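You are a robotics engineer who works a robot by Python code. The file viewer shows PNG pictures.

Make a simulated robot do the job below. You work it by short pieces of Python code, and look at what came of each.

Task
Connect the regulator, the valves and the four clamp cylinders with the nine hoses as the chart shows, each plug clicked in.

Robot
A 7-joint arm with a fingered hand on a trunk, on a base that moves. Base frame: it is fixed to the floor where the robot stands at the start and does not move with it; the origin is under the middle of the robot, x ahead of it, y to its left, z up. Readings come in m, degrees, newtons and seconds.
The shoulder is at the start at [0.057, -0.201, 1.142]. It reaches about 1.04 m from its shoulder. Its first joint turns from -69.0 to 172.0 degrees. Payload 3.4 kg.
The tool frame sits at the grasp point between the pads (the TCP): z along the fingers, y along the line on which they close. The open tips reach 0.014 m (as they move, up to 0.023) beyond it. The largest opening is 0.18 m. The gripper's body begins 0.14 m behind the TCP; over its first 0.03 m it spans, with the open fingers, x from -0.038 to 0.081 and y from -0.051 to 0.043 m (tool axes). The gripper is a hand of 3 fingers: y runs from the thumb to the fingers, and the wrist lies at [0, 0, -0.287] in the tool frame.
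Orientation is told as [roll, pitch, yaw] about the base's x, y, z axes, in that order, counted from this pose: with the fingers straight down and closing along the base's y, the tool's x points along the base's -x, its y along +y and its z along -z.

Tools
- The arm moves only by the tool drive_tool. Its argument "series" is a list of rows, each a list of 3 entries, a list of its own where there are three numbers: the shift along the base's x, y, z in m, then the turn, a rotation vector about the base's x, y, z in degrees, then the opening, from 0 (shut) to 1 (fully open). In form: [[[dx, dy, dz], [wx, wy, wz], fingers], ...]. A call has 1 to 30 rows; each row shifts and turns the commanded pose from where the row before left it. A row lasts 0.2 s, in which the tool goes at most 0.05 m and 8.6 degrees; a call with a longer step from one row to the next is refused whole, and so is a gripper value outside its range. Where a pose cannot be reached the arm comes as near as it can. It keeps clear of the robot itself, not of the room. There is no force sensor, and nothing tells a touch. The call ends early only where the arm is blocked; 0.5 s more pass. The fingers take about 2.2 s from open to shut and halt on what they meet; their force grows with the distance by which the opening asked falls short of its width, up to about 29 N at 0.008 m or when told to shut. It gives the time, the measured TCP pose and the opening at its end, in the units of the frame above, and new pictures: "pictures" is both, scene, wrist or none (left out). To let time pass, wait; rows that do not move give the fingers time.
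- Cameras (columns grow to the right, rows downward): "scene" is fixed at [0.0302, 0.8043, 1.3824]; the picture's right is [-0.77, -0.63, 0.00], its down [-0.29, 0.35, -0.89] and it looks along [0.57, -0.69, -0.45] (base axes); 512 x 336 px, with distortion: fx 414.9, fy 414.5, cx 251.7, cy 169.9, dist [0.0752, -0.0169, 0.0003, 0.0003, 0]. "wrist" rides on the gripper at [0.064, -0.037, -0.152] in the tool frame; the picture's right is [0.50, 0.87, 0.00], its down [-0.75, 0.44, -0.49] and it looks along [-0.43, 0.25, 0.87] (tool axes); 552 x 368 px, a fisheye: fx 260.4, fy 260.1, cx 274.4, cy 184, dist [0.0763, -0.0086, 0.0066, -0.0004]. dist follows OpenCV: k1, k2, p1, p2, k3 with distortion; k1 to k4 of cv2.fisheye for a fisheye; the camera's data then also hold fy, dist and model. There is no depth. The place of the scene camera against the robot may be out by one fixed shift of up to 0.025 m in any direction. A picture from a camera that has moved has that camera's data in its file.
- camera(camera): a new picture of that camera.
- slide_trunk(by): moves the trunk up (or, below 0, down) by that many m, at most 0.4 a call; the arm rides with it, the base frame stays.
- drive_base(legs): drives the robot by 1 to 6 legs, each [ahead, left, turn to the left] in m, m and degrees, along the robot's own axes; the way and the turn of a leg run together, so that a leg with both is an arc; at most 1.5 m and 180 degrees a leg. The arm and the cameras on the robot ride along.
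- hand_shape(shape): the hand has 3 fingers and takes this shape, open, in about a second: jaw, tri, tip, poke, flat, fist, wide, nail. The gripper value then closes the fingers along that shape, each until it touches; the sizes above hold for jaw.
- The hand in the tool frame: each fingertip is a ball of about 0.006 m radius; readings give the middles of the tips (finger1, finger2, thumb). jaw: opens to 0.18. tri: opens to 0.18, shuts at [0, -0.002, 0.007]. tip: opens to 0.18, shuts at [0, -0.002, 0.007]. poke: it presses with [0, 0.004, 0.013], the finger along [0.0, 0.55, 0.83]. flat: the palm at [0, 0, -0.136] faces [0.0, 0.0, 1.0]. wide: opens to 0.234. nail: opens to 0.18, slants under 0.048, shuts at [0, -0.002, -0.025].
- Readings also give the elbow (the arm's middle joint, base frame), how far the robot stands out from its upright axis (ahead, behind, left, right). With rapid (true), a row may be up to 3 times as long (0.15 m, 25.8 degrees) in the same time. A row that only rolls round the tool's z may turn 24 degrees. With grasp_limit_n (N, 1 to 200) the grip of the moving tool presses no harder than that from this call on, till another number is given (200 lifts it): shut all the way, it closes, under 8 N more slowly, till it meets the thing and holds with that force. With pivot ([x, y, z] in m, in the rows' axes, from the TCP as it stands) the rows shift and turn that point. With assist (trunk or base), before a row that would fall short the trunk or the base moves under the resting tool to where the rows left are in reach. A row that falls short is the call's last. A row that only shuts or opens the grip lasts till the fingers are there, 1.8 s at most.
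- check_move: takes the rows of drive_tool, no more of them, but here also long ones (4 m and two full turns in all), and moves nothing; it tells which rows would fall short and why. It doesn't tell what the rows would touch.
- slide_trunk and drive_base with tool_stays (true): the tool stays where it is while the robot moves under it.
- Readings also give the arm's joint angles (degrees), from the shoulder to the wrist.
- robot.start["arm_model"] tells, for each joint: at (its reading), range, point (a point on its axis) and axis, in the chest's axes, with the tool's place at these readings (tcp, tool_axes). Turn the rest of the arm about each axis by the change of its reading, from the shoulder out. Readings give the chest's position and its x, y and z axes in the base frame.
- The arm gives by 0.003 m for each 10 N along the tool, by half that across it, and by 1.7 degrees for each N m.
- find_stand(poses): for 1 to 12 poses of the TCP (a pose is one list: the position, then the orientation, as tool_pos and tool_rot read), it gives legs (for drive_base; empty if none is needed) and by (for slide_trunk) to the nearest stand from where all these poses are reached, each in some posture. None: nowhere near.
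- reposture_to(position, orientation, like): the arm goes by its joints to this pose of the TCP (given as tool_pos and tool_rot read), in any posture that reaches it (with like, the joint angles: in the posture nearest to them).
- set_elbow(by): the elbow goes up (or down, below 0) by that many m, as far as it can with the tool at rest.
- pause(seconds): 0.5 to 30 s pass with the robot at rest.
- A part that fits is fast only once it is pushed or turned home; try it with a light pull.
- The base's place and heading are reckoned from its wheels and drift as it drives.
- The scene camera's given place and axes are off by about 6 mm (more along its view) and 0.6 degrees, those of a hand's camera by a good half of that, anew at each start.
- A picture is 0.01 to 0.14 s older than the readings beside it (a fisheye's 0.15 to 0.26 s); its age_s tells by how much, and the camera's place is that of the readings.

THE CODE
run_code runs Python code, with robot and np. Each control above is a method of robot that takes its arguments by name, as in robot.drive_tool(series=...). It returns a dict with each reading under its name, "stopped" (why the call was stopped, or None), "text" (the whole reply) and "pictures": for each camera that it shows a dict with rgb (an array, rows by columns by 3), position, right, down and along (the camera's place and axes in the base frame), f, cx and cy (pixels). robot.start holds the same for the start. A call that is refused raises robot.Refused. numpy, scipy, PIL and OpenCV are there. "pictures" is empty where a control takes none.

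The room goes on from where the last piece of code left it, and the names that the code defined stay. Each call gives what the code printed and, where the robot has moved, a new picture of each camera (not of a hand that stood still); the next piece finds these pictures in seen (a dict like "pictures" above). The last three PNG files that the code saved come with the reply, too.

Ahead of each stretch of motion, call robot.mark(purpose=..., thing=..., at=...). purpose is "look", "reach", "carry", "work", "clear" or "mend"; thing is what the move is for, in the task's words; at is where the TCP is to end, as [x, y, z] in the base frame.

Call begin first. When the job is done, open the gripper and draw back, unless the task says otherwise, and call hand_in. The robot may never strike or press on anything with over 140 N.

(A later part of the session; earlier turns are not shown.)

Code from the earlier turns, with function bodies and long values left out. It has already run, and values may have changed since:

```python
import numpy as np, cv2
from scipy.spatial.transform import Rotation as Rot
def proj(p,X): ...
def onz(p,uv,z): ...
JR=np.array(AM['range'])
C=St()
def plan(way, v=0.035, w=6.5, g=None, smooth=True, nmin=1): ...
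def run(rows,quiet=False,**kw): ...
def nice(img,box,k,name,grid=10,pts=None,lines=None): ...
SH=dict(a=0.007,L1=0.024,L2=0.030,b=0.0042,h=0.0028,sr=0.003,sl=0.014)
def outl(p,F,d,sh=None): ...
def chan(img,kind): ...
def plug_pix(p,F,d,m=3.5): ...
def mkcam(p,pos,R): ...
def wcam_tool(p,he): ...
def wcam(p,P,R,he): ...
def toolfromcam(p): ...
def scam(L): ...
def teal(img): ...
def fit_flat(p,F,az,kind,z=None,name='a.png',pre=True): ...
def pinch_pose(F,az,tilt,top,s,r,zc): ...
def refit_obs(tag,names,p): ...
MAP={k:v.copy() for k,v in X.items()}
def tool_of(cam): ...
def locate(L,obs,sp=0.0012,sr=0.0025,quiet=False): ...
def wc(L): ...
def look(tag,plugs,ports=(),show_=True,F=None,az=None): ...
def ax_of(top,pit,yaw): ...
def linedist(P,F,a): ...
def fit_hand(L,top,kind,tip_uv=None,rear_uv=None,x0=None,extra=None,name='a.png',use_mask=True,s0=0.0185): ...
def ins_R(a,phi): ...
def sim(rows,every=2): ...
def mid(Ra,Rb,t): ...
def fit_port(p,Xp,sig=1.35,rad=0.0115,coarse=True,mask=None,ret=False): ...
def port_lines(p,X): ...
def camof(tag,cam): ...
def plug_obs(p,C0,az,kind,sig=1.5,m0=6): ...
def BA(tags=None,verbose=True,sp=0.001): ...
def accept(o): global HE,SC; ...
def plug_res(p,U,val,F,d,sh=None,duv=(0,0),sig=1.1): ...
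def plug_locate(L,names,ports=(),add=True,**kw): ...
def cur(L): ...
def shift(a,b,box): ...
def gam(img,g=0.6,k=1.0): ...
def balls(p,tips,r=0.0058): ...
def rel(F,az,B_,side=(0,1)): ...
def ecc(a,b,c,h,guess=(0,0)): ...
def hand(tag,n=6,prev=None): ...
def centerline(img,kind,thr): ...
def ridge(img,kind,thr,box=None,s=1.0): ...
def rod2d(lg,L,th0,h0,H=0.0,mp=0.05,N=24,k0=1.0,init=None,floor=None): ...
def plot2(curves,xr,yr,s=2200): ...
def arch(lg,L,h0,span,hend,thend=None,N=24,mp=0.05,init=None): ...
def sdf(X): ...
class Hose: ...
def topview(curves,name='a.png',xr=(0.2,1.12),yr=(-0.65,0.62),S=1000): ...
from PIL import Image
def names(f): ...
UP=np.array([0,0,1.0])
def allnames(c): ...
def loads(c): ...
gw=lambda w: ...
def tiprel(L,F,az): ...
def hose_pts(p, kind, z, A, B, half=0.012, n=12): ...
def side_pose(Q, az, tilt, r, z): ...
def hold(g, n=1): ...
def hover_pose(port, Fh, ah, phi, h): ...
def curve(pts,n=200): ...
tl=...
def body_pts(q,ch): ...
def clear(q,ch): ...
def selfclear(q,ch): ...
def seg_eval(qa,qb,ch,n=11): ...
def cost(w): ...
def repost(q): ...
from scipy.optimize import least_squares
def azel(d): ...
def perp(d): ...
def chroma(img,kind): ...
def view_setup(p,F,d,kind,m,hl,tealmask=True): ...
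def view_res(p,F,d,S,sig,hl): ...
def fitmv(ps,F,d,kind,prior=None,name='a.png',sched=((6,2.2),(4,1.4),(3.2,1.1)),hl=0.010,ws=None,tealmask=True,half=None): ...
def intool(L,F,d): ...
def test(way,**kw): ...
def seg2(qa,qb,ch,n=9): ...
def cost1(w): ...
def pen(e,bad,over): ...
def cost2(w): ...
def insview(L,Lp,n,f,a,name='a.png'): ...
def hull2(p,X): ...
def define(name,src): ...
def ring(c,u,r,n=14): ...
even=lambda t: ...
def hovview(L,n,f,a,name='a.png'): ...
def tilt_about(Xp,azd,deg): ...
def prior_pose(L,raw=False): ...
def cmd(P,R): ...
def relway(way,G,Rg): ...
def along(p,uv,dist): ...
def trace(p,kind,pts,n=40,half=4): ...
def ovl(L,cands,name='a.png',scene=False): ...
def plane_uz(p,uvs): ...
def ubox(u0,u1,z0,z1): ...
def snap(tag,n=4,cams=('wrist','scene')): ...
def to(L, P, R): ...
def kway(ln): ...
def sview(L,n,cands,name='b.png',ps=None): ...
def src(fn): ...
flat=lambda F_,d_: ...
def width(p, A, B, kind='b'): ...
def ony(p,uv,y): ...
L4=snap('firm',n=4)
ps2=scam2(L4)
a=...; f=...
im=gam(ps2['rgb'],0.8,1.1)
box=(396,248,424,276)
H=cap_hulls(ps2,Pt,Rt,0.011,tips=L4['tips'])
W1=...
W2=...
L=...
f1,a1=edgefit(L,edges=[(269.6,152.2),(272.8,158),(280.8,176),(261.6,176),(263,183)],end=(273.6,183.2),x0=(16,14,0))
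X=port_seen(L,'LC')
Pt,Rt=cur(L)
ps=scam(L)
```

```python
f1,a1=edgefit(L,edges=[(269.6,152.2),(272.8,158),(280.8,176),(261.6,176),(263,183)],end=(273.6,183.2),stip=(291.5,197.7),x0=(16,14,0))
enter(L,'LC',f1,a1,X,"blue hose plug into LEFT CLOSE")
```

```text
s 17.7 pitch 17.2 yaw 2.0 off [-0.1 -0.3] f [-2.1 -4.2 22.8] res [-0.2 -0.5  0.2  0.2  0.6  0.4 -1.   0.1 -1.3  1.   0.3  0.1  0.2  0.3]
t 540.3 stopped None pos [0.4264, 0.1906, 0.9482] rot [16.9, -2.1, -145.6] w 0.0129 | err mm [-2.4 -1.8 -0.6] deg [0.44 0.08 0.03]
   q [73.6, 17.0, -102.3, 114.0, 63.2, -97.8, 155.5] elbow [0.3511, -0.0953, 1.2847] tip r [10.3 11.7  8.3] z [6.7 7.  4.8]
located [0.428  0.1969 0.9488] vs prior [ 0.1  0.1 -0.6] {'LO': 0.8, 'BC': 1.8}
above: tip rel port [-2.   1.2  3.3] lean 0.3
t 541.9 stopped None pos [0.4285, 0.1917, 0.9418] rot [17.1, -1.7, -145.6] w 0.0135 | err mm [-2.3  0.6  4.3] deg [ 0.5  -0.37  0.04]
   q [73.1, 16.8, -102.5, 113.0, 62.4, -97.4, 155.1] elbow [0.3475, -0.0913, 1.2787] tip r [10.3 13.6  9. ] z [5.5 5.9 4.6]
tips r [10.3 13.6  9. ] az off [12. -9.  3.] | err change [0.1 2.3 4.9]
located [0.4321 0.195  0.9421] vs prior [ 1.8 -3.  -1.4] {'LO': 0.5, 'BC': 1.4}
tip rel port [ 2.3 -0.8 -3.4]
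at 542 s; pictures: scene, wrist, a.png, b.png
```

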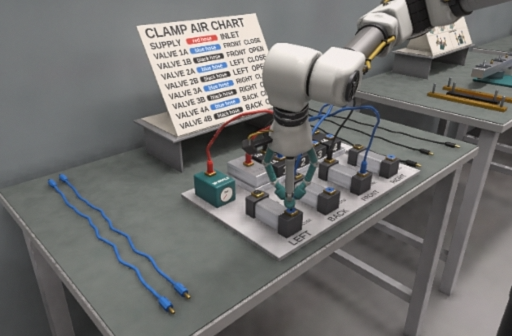

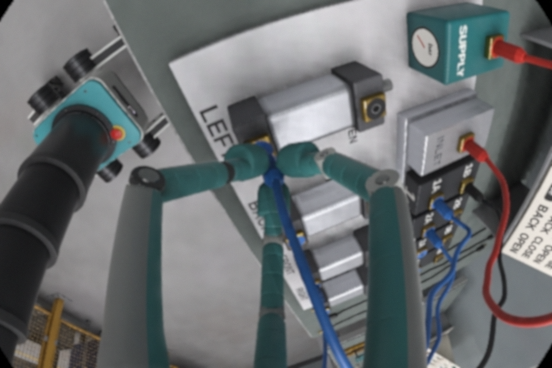

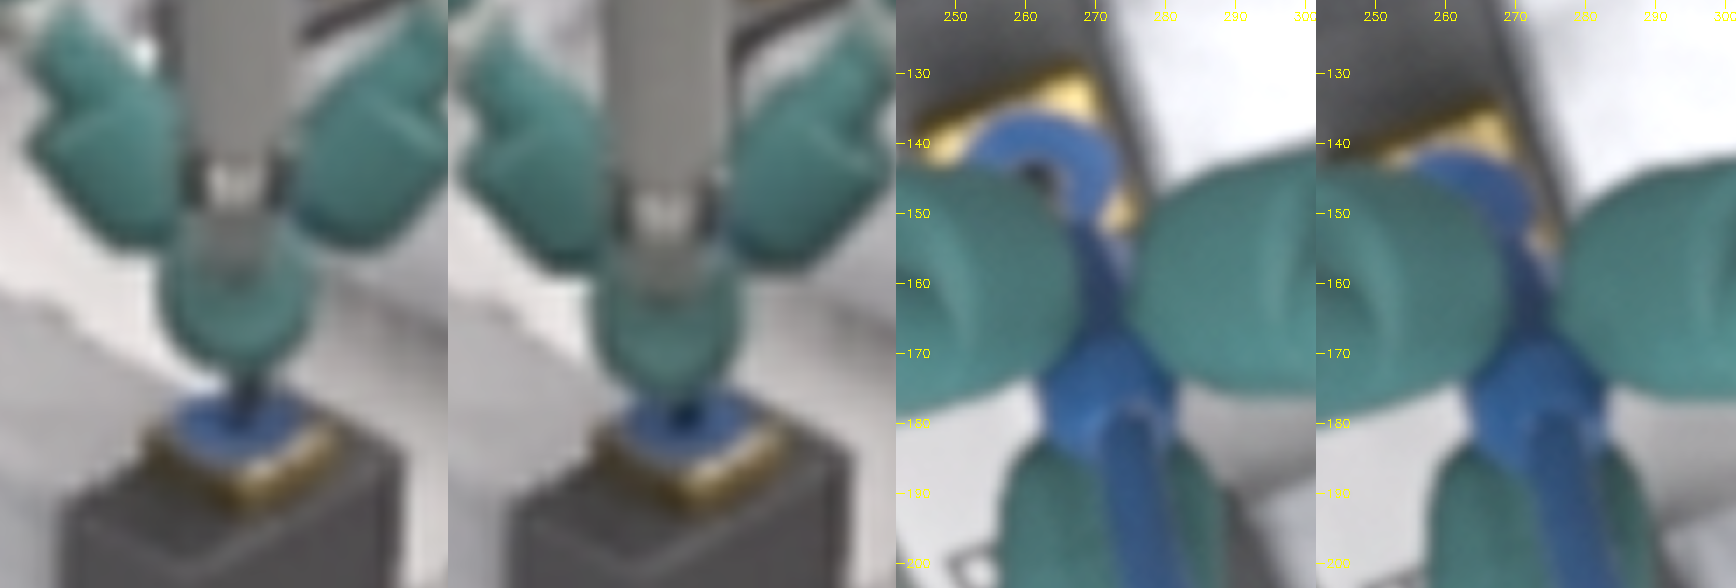

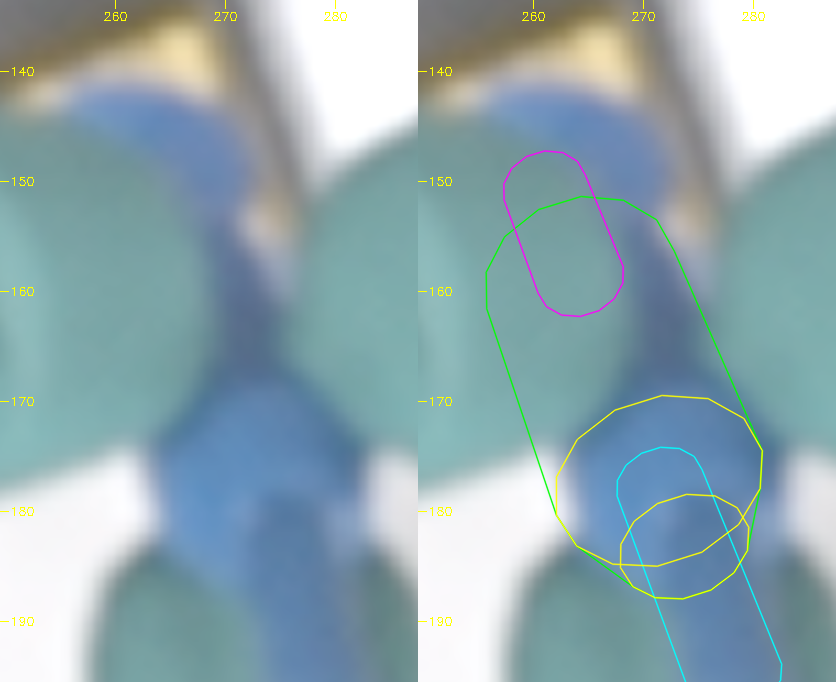

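```python
run([[[-0.001,0.0001,0],[0,0,0],0],[[-0.0009,0.0001,-0.001],[0,0,0],0]]+hold(0,1)); print(spiral(),'| err change',((C.p-C.cp-INS['e0'])*1e3).round(1))
L2=snap('in8',n=2); aloc(L2,skip=('LC',)); Pt,Rt=cur(L2); print('tip rel port',((Pt+Rt@(f1+a1*SH['sl'])-X)*1e3).round(1))
insview(L2,INS['L8'],'LC',f1,a1); ovl2(L2,[(f1,a1)],name='b.png',g=0.5,gain=1.4); INS['L8']=L2
```

```text
t 543.1 stopped None pos [0.4269, 0.1915, 0.9425] rot [17.1, -1.7, -145.6] w 0.0134 | err mm [-2.   0.2  6. ] deg [ 0.5  -0.37  0.04]
   q [73.0, 16.8, -102.6, 113.2, 62.2, -97.4, 155.2] elbow [0.3505, -0.0936, 1.2786] tip r [ 9.8 13.6  9. ] z [6.4 5.9 4.6]
tips r [ 9.8 13.6  9. ] az off [ 9. -9.  3.] | err change [0.4 1.9 6.6]
located [0.4289 0.1975 0.9435] vs prior [0.4 0.9 0.2] {'LO': 0.9, 'BC': 2.4}
tip rel port [-0.7  1.9 -2. ]
at 543 s; pictures: scene, wrist, a.png, b.png
```

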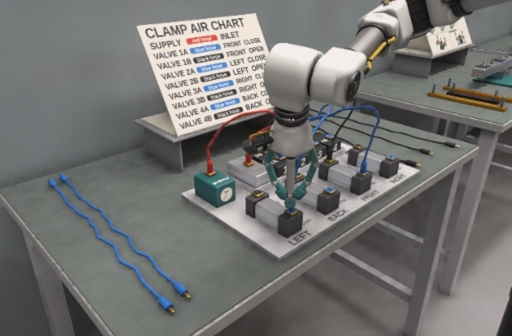

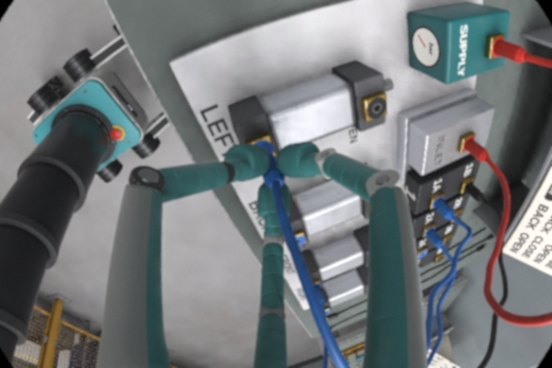

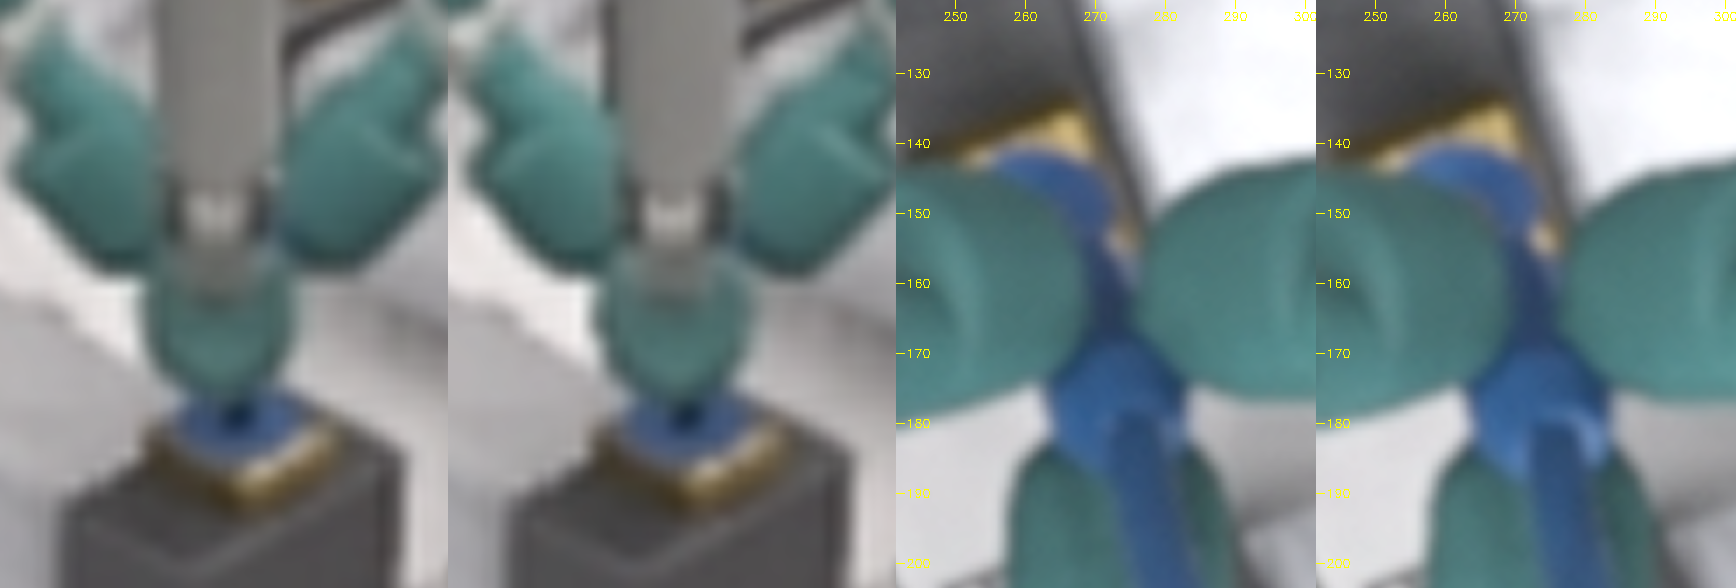

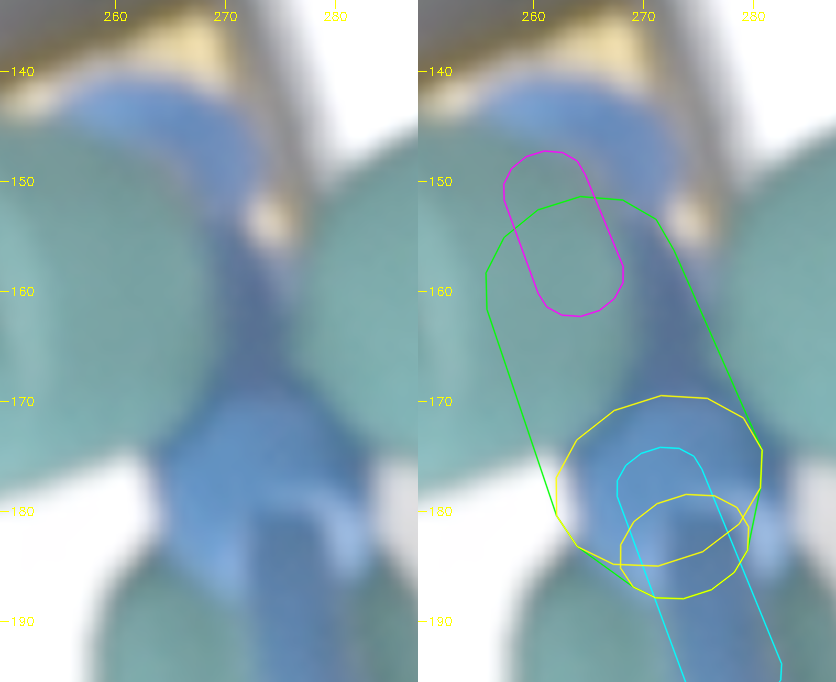

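```python
robot.mark(purpose='mend',thing='blue hose plug into LEFT CLOSE',at=(C.p+[0.002,-0.003,0.004]).round(3).tolist())
run([[[0,0,0.006],[0,0,0],0],[[0.001,-0.001,0.004],[0,0,0],0],[[0.0012,-0.0016,0.0005],[0,0,0],0]]+hold(0,1)); print(spiral())
L2=snap('in3',n=3); aloc(L2,skip=('LC',)); Pt,Rt=cur(L2); print('tip rel port',((Pt+Rt@(f1+a1*SH['sl'])-X)*1e3).round(1))
sview(L2,'LC',[(f1,a1)],name='a.png'); ovl2(L2,[(f1,a1)],name='b.png',g=0.6,gain=1.3,box=(244,128,290,194))
```

```text
t 544.5 stopped None pos [0.4288, 0.1869, 0.9465] rot [17.0, -1.9, -145.6] w 0.013 | err mm [-2.3 -1.8 -0.5] deg [ 0.47 -0.14  0.03]
   q [73.3, 17.5, -102.1, 113.8, 62.8, -97.7, 154.9] elbow [0.3488, -0.0967, 1.2813] tip r [ 9.8 12.1  9.4] z [6.4 5.8 6.2]
tips r [ 9.8 12.1  9.4] az off [ 9. -4.  1.]
located [0.4304 0.193  0.9473] vs prior [-0.8  0.4 -0.3] {'LO': 0.7, 'BC': 2.3}
tip rel port [ 0.5 -2.6  1.8]
at 545 s; pictures: scene, wrist, a.png, b.png
```

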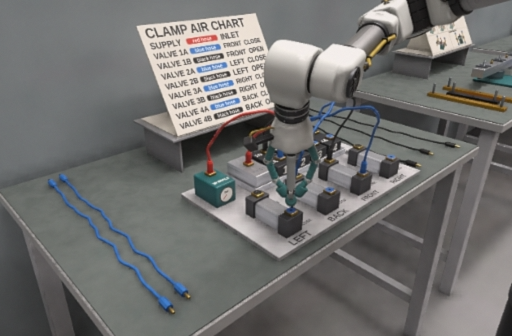

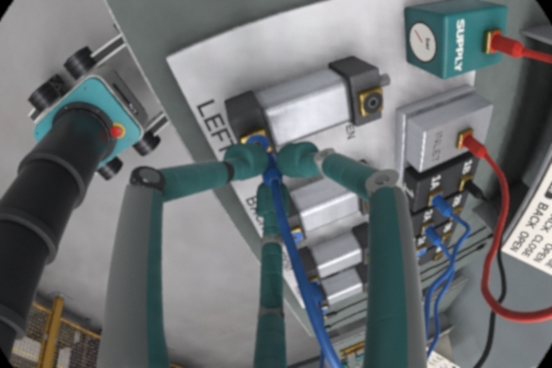

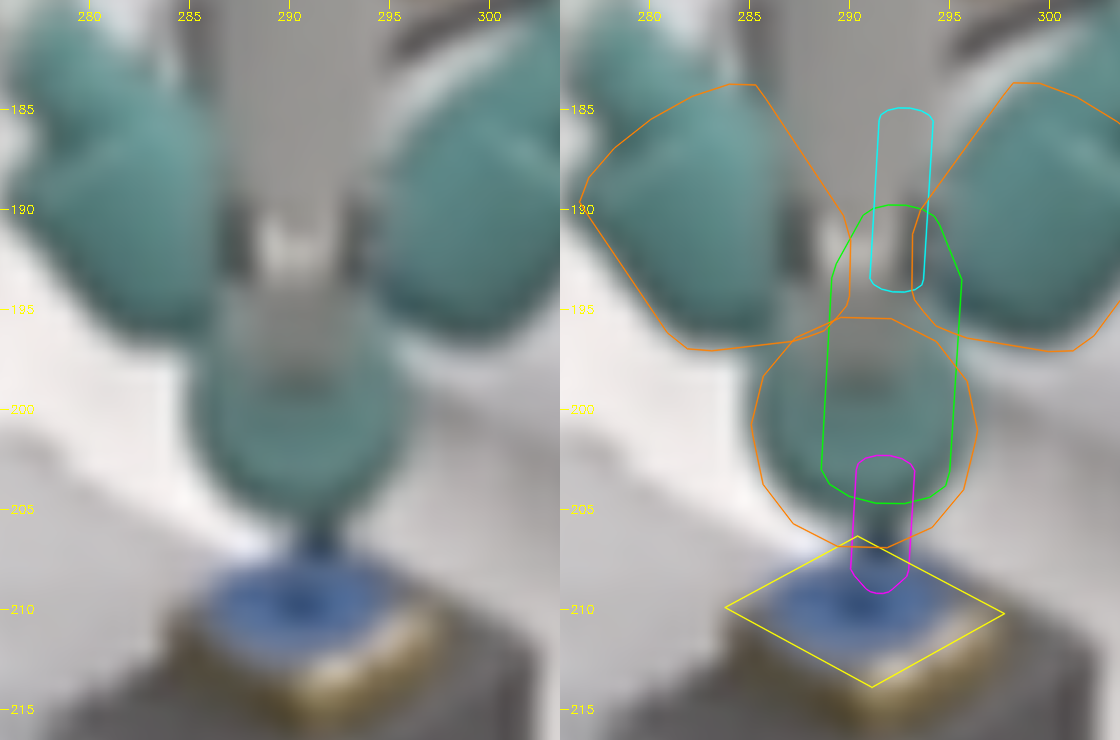

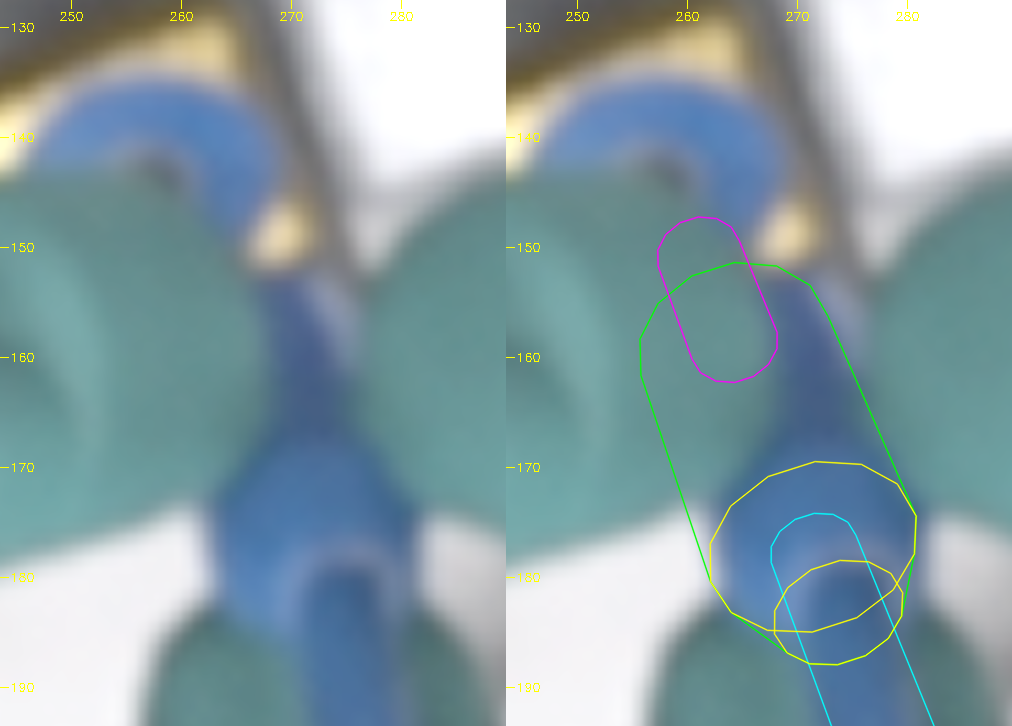

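```python
def collar(p,X,pts,r=0.0087):
    # centre of a collar from points on its outer edge, as a point at the port's height
    pts=np.array(pts,float); Q=np.array([onz(p,u,X[2])[0] for u in pts])[:,:2]
    r_=least_squares(lambda c:np.r_[np.linalg.norm(Q-c[:2],axis=1)-c[2],(c[2]-r)*0.7],np.r_[X[:2],r]); print('collar r %.1f res'%(r_.x[2]*1e3),(r_.fun*1e3).round(1)); return np.r_[r_.x[:2],X[2]]
obs={'LC':np.array([257.2,143.9]),'LO':L2['obs']['LO']}; L2.pop('P',None); L2.pop('Rt',None); locate(L2,obs,sp=0.0012,quiet=True); print(L2['P'],L2['P']-prior_pose(L2)[0])
pw=wc(L2); Xc=collar(pw,MAP['LC'],[(246.5,142),(249,137),(256,134.2),(263,135.5),(268,140),(268.3,145),(265.5,149)]); print(Xc-MAP['LC'],proj(pw,Xc))
ps=scam(L2); ps=dict(ps,cx=ps['cx']-0.23,cy=ps['cy']-0.23)
f2,a2=edgefit(L2,edges=[(270.7,153.7),(273.3,160),(281.2,176),(262.3,176),(263.2,182)],end=(274.6,182.8),stip=(291.4,207.3),ps=ps,ssig=0.4,x0=(17,16,0))
Pt,Rt=cur(L2); e=Pt+Rt@(f2+a2*SH['sl'])-Xc; print('tip rel port',(e*1e3).round(1),azel(Rt@a2))
ovl2(L2,[(f2,a2)],name='b.png',g=0.6,gain=1.3,box=(244,128,290,194)); sview(L2,'LC',[(f2,a2)],name='a.png',ps=ps)
```

```text
[0.43080461 0.19178256 0.94790503] [-0.00034981 -0.00083459  0.00035178]
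collar r 8.9 res [-0.2  0.4 -0.1 -0.4  0.2  0.3 -0.2  0.1]
[-0.00007364  0.00035148  0.        ] [[257.0729985  144.03213618]]
s 16.2 pitch 17.1 yaw -0.2 off [-0.6 -0.6] f [-2.  -4.2 21.6] res [-0.9 -1.  -0.   0.1 -0.3 -0.1 -1.5 -0.4 -1.5  0.9  0.2  0.   0.7  0.4]
tip rel port [-0.  -4.2  3.6] (np.float64(-149.321983733418), np.float64(-87.7625572826925))
at 545 s; pictures: b.png, a.png
```

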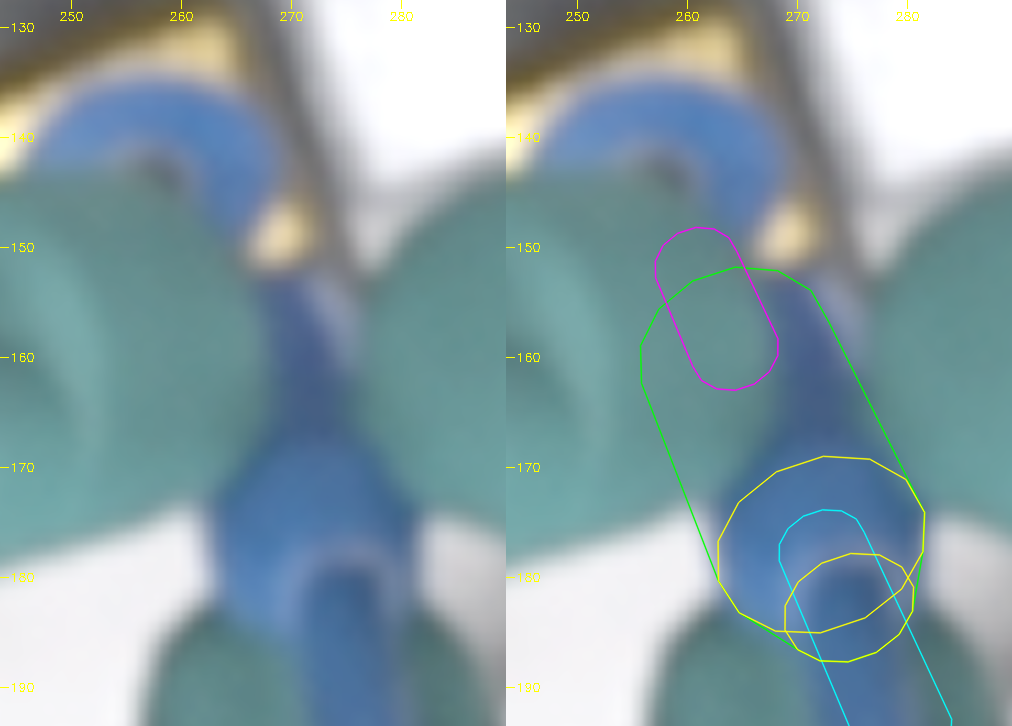

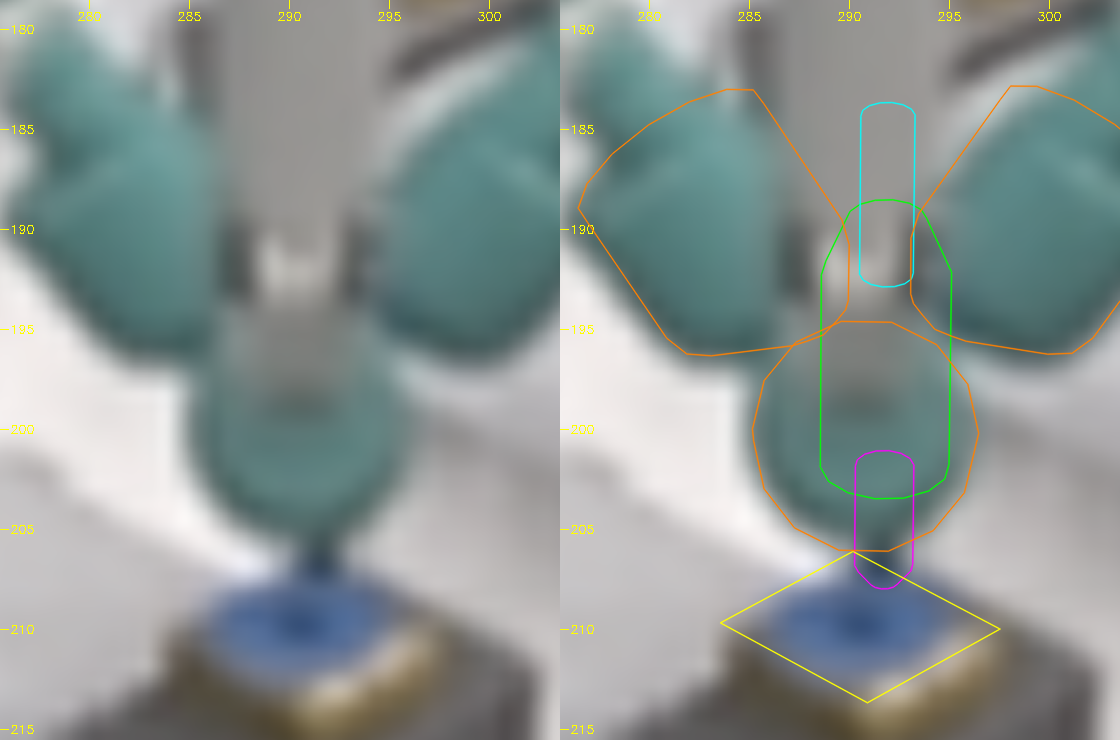

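```python
f1,a1=f2,a2; X=Xc; INS.update(f=f1,a=a1,X=X)
R_=Rot.from_rotvec(0.5*Rot.from_matrix(upright(Rt,a1)@Rt.T).as_rotvec()).as_matrix()@Rt
P_,Rc=to(L2,X+UP*0.0036+np.array([-0.0004,-0.0004,0])-R_@(f1+a1*SH['sl']),R_); print((P_-C.cp)*1e3)
run(plan([(P_,Rc,0)],v=0.003,w=2)+hold(0,1)); INS['e0']=C.p-C.cp; print(spiral())
L3=snap('in3',n=3); aloc(L3,skip=('LC','BC'),quiet=True)
sview(L3,'LC',[(f1,a1)],name='a.png',ps=dict(scam(L3),cx=ps['cx'],cy=ps['cy'])); ovl2(L3,[(f1,a1)],name='b.png',g=0.6,gain=1.3,box=(244,128,290,194))
```

```text
[-0.96271136  3.41689972  0.01849938]
t 545.7 stopped None pos [0.4258, 0.1913, 0.9467] rot [17.2, -0.8, -145.7] w 0.0129 | err mm [-4.3 -0.8 -0.4] deg [ 0.36 -0.2  -0.06]
   q [73.8, 17.3, -102.9, 114.8, 61.9, -97.3, 156.5] elbow [0.3522, -0.098, 1.2843] tip r [ 9.8 12.4  9.4] z [6.4 5.5 6.2]
tips r [ 9.8 12.4  9.4] az off [ 9. -8.  1.]
at 546 s; pictures: scene, wrist, a.png, b.png
```

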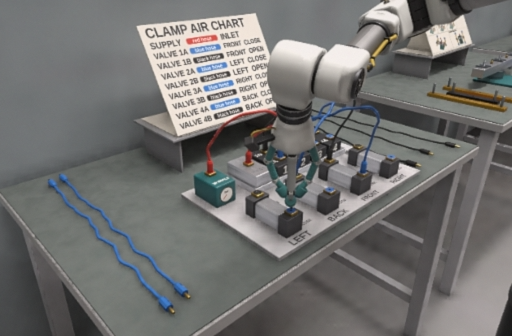

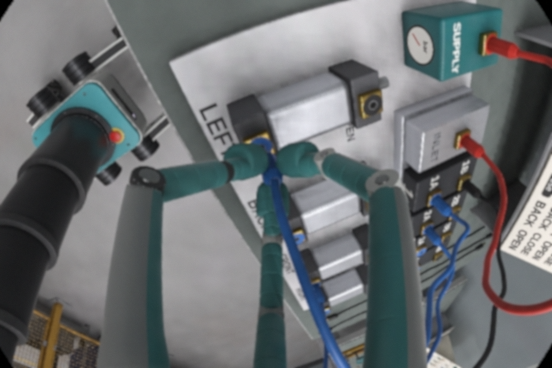

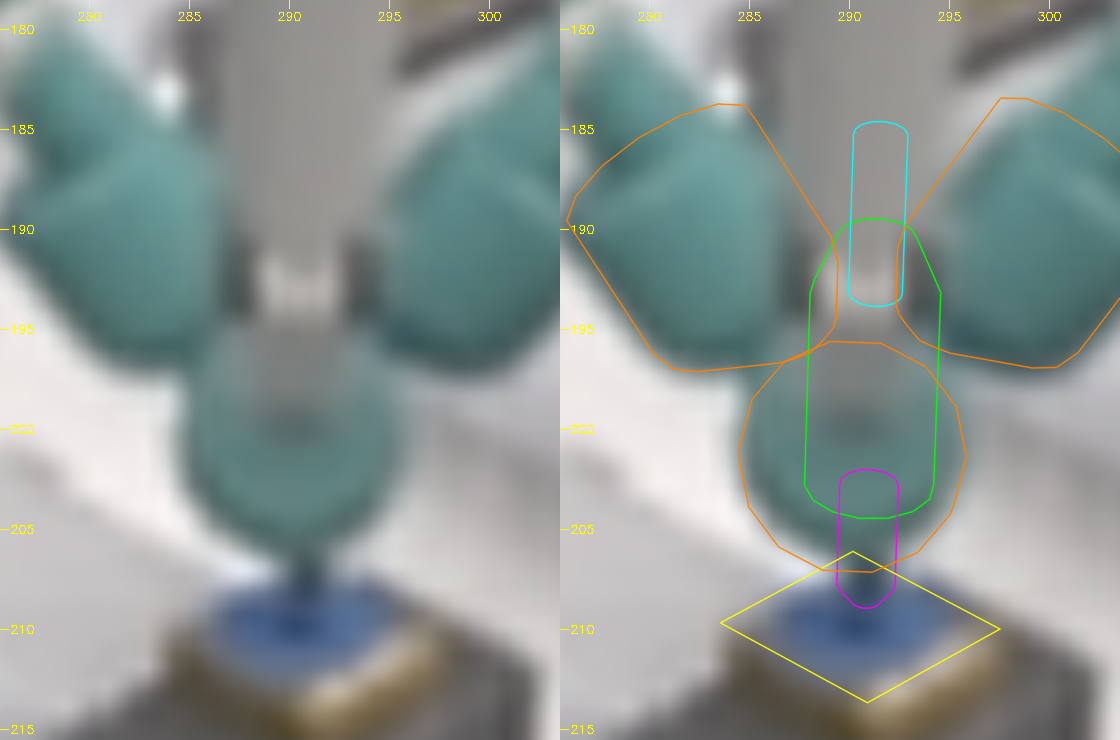

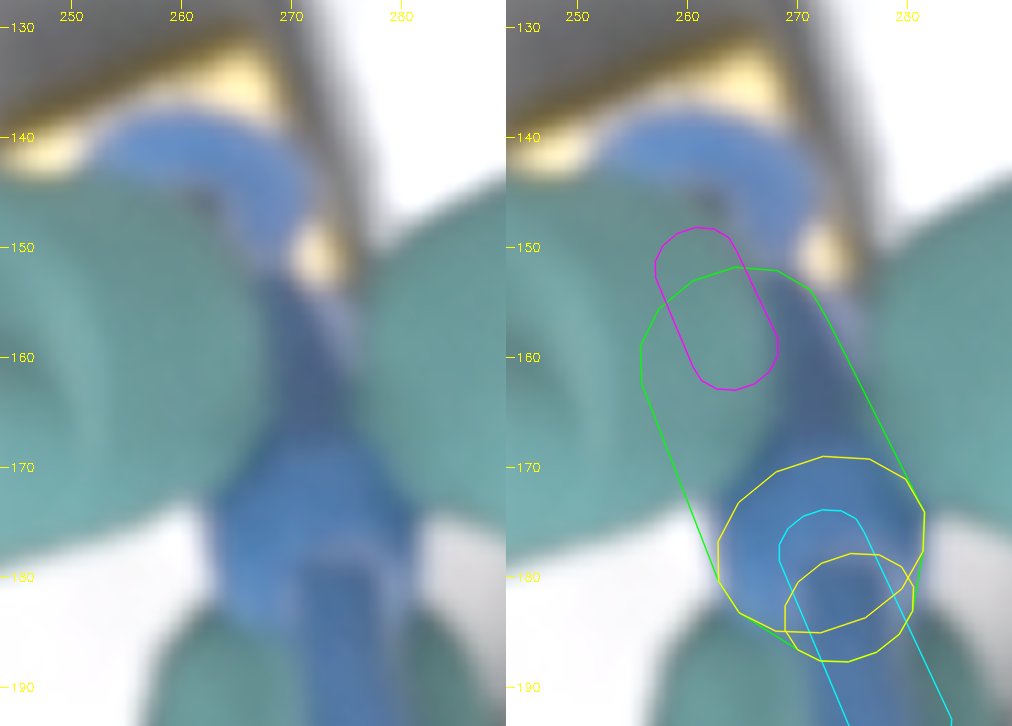

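```python
robot.mark(purpose='work',thing='blue hose plug into LEFT CLOSE',at=(C.p-UP*0.018).round(3).tolist())
run([[[0.0009,0.0006,-0.0012],[0,0,0],0]]+[[[0,0,-0.0034],[0,0,0],0]]*3+hold(0,1)); print(spiral(),'| err change',((C.p-C.cp-INS['e0'])*1e3).round(1))
L4=snap('in8',n=2); aloc(L4,skip=('LC','BC'),quiet=True); Pt,Rt=cur(L4); print('tip rel port',((Pt+Rt@(f1+a1*SH['sl'])-X)*1e3).round(1))
insview(L4,L3,'LC',f1,a1); ovl2(L4,[(f1,a1)],name='b.png',g=0.5,gain=1.4); INS['L8']=L4; INS['L']=L3
```

```text
t 547.3 stopped None pos [0.4308, 0.194, 0.9421] rot [17.6, -0.5, -145.6] w 0.0143 | err mm [-0.2  1.3  6.4] deg [ 0.2  -0.68  0.05]
   q [73.3, 16.9, -103.1, 113.6, 61.1, -96.8, 155.9] elbow [0.35, -0.0932, 1.2804] tip r [10.6 13.7  8. ] z [5.3 4.9 5.7]
tips r [10.6 13.7  8. ] az off [ 12. -15.  -4.] | err change [4.1 2.1 6.8]
tip rel port [ 2.5  3.2 -0.6]
at 547 s; pictures: scene, wrist, a.png, b.png
```

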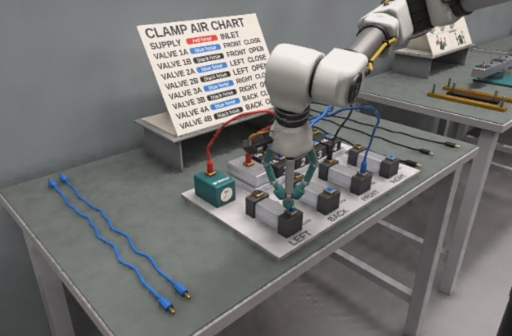

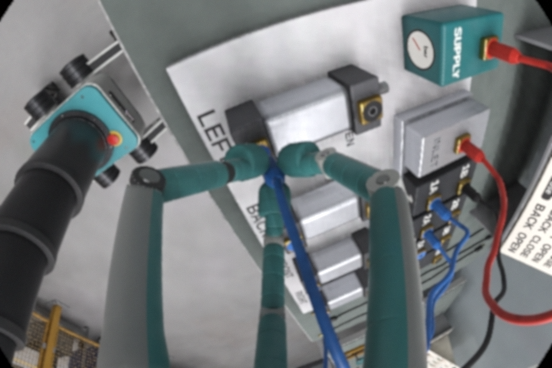

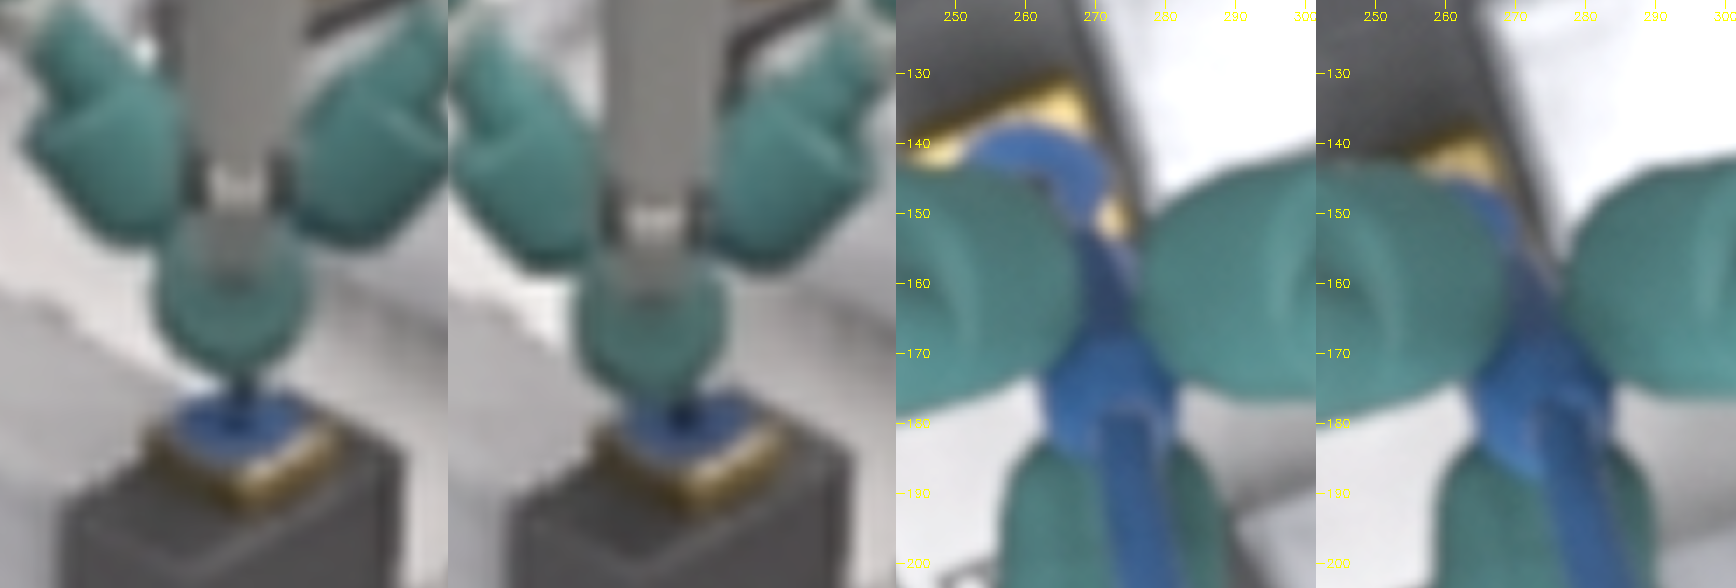

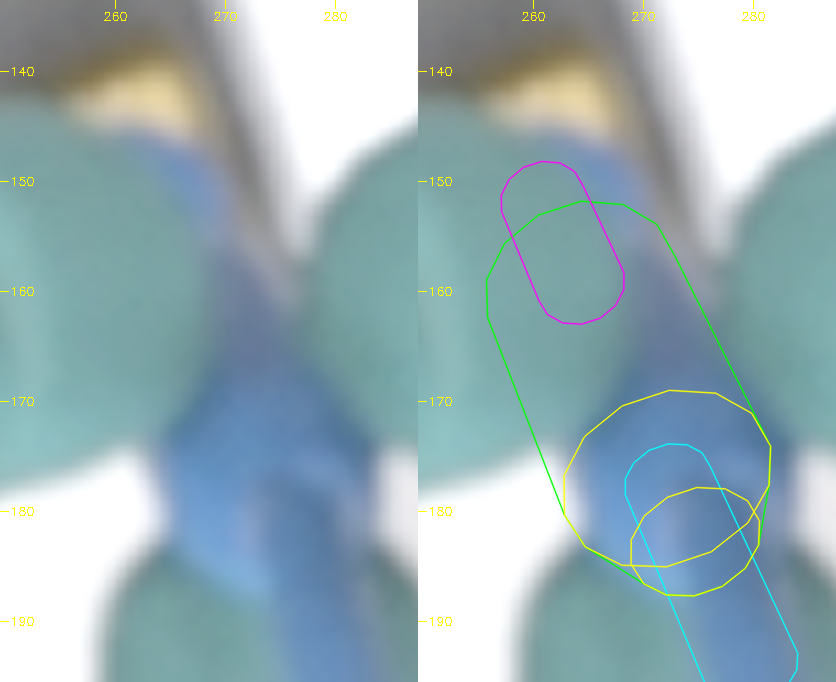

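```python
Lld=L4
robot.mark(purpose='mend',thing='blue hose plug into LEFT CLOSE',at=(C.p).round(3).tolist())
run([[[0,0,0.0055],[0,0,0],0]]+hold(0,1)); print(spiral(),'| err change',((C.p-C.cp-INS['e0'])*1e3).round(1))
L5=snap('touch',n=6); aloc(L5,skip=('LC','BC'),quiet=True)
box=(246,132,288,192); ims=[]
for Lx in (L,L3,Lld,L5):
    im=wc(Lx)['rgb'].astype(float); ims.append(nice(gam(wc(Lx)['rgb'],0.6,1.5),box,11,None,10))
Image.fromarray(np.hstack(ims)).save('a.png')
Image.fromarray(np.hstack([nice(gam(scam(Lx)['rgb'],0.6,1.4),(281,194,301,217),22,None,5) for Lx in (L2,L3,Lld,L5)])).save('b.png')
```

```text
t 548.3 stopped None pos [0.4298, 0.1933, 0.9431] rot [17.2, -0.7, -145.5] w 0.014 | err mm [-1.2  0.6  1.9] deg [ 0.41 -0.29  0.14]
   q [73.3, 17.1, -103.0, 114.0, 61.3, -97.0, 156.0] elbow [0.3497, -0.0944, 1.28] tip r [10.2 12.8  8.3] z [5.7 5.5 6.2]
tips r [10.2 12.8  8.3] az off [13. -8. -1.] | err change [3.1 1.4 2.3]
at 548 s; pictures: scene, wrist, a.png, b.png
```

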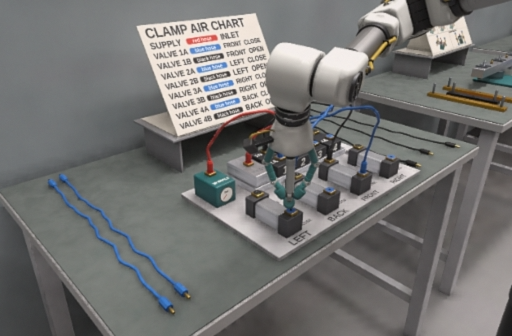

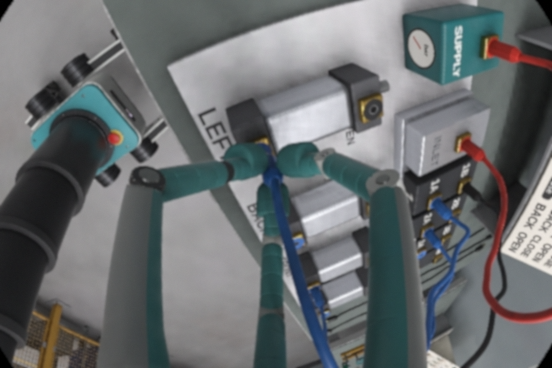

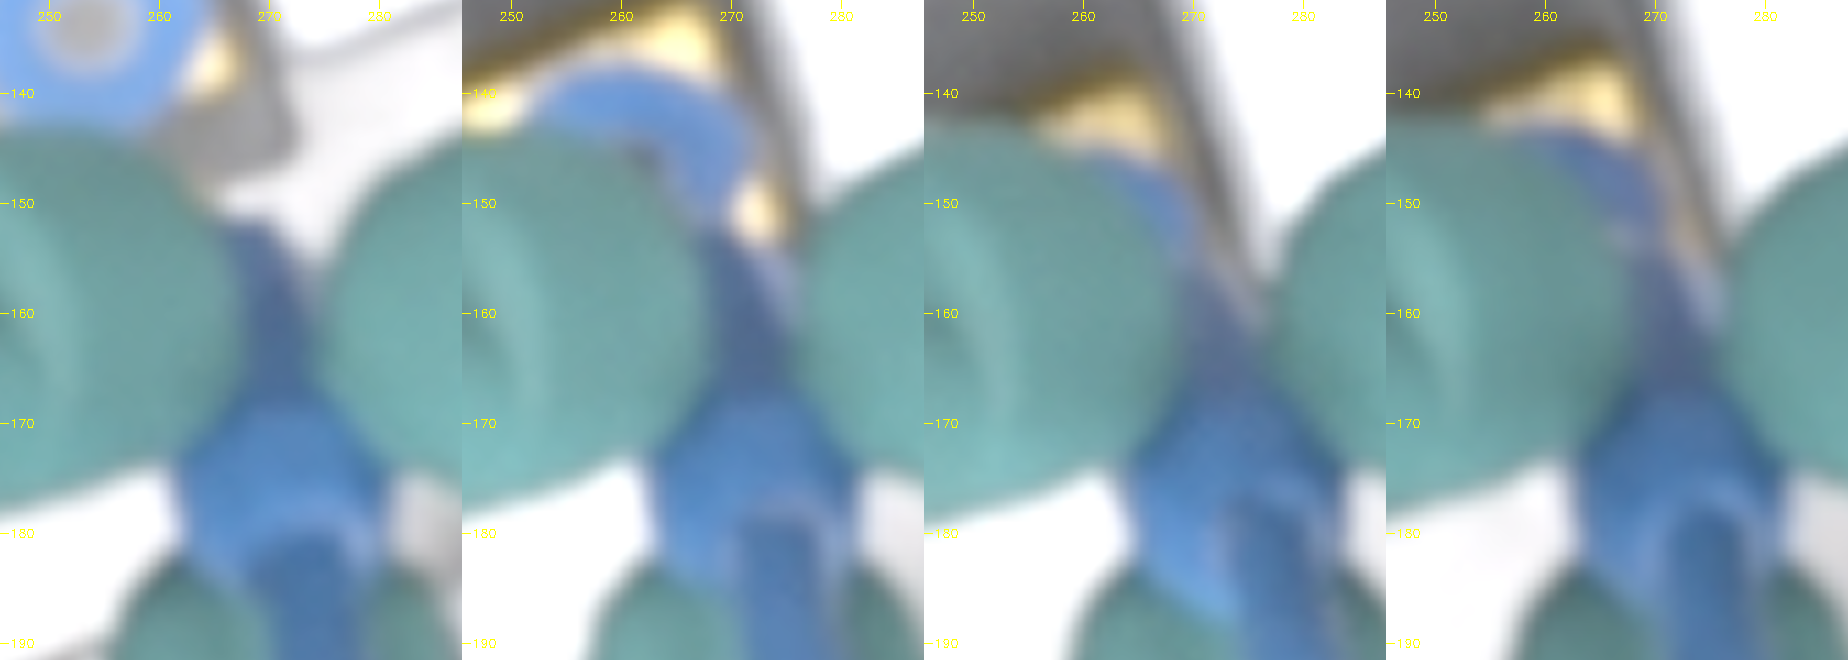

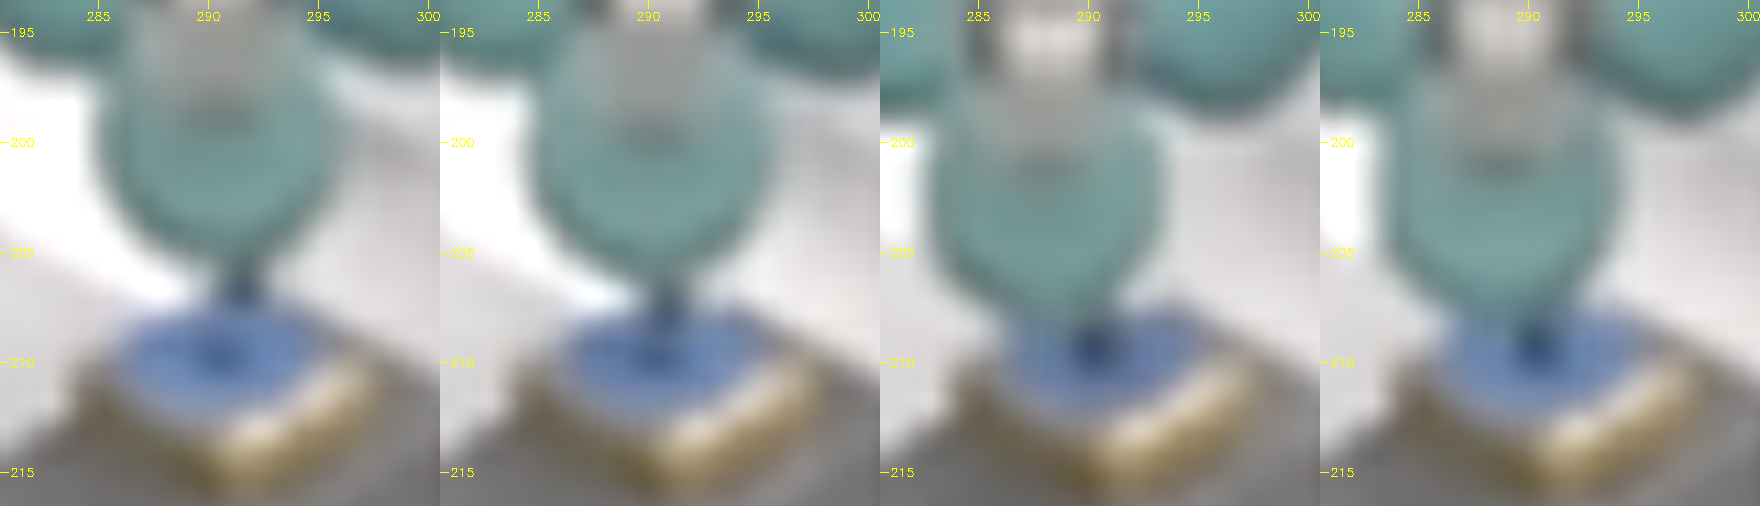

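```python
run([[[-0.0011,-0.0009,-0.0003],[0,0,0],0]]*3+hold(0,1)); print(spiral(),'| err change',((C.p-C.cp-INS['e0'])*1e3).round(1))
L6=snap('touch2',n=6); aloc(L6,skip=('LC','BC'),quiet=True)
def twoview(Ls,n,box=(246,132,288,192)):
    Image.fromarray(np.hstack([nice(gam(wc(Lx)['rgb'],0.6,1.4),box,11,None,10) for Lx in Ls])).save('a.png')
    c=proj(scam(Ls[0]),MAP[n])[0].astype(int)
    Image.fromarray(np.hstack([nice(gam(scam(Lx)['rgb'],0.6,1.3),(c[0]-14,c[1]-24,c[0]+15,c[1]+7),20,None,5) for Lx in Ls])).save('b.png')
twoview((L5,L6),'LC')
```

```text
t 549.7 stopped None pos [0.4263, 0.1897, 0.9434] rot [17.3, -0.5, -145.6] w 0.0128 | err mm [-1.4 -0.3  3.1] deg [ 0.44 -0.51  0.05]
   q [73.2, 17.5, -103.0, 114.6, 61.0, -97.1, 156.3] elbow [0.3496, -0.0946, 1.2805] tip r [10.2 14.3  8.1] z [5.7 5.6 5.9]
tips r [10.2 14.3  8.1] az off [13. -5.  4.] | err change [2.9 0.5 3.4]
at 550 s; pictures: scene, wrist, a.png, b.png
```

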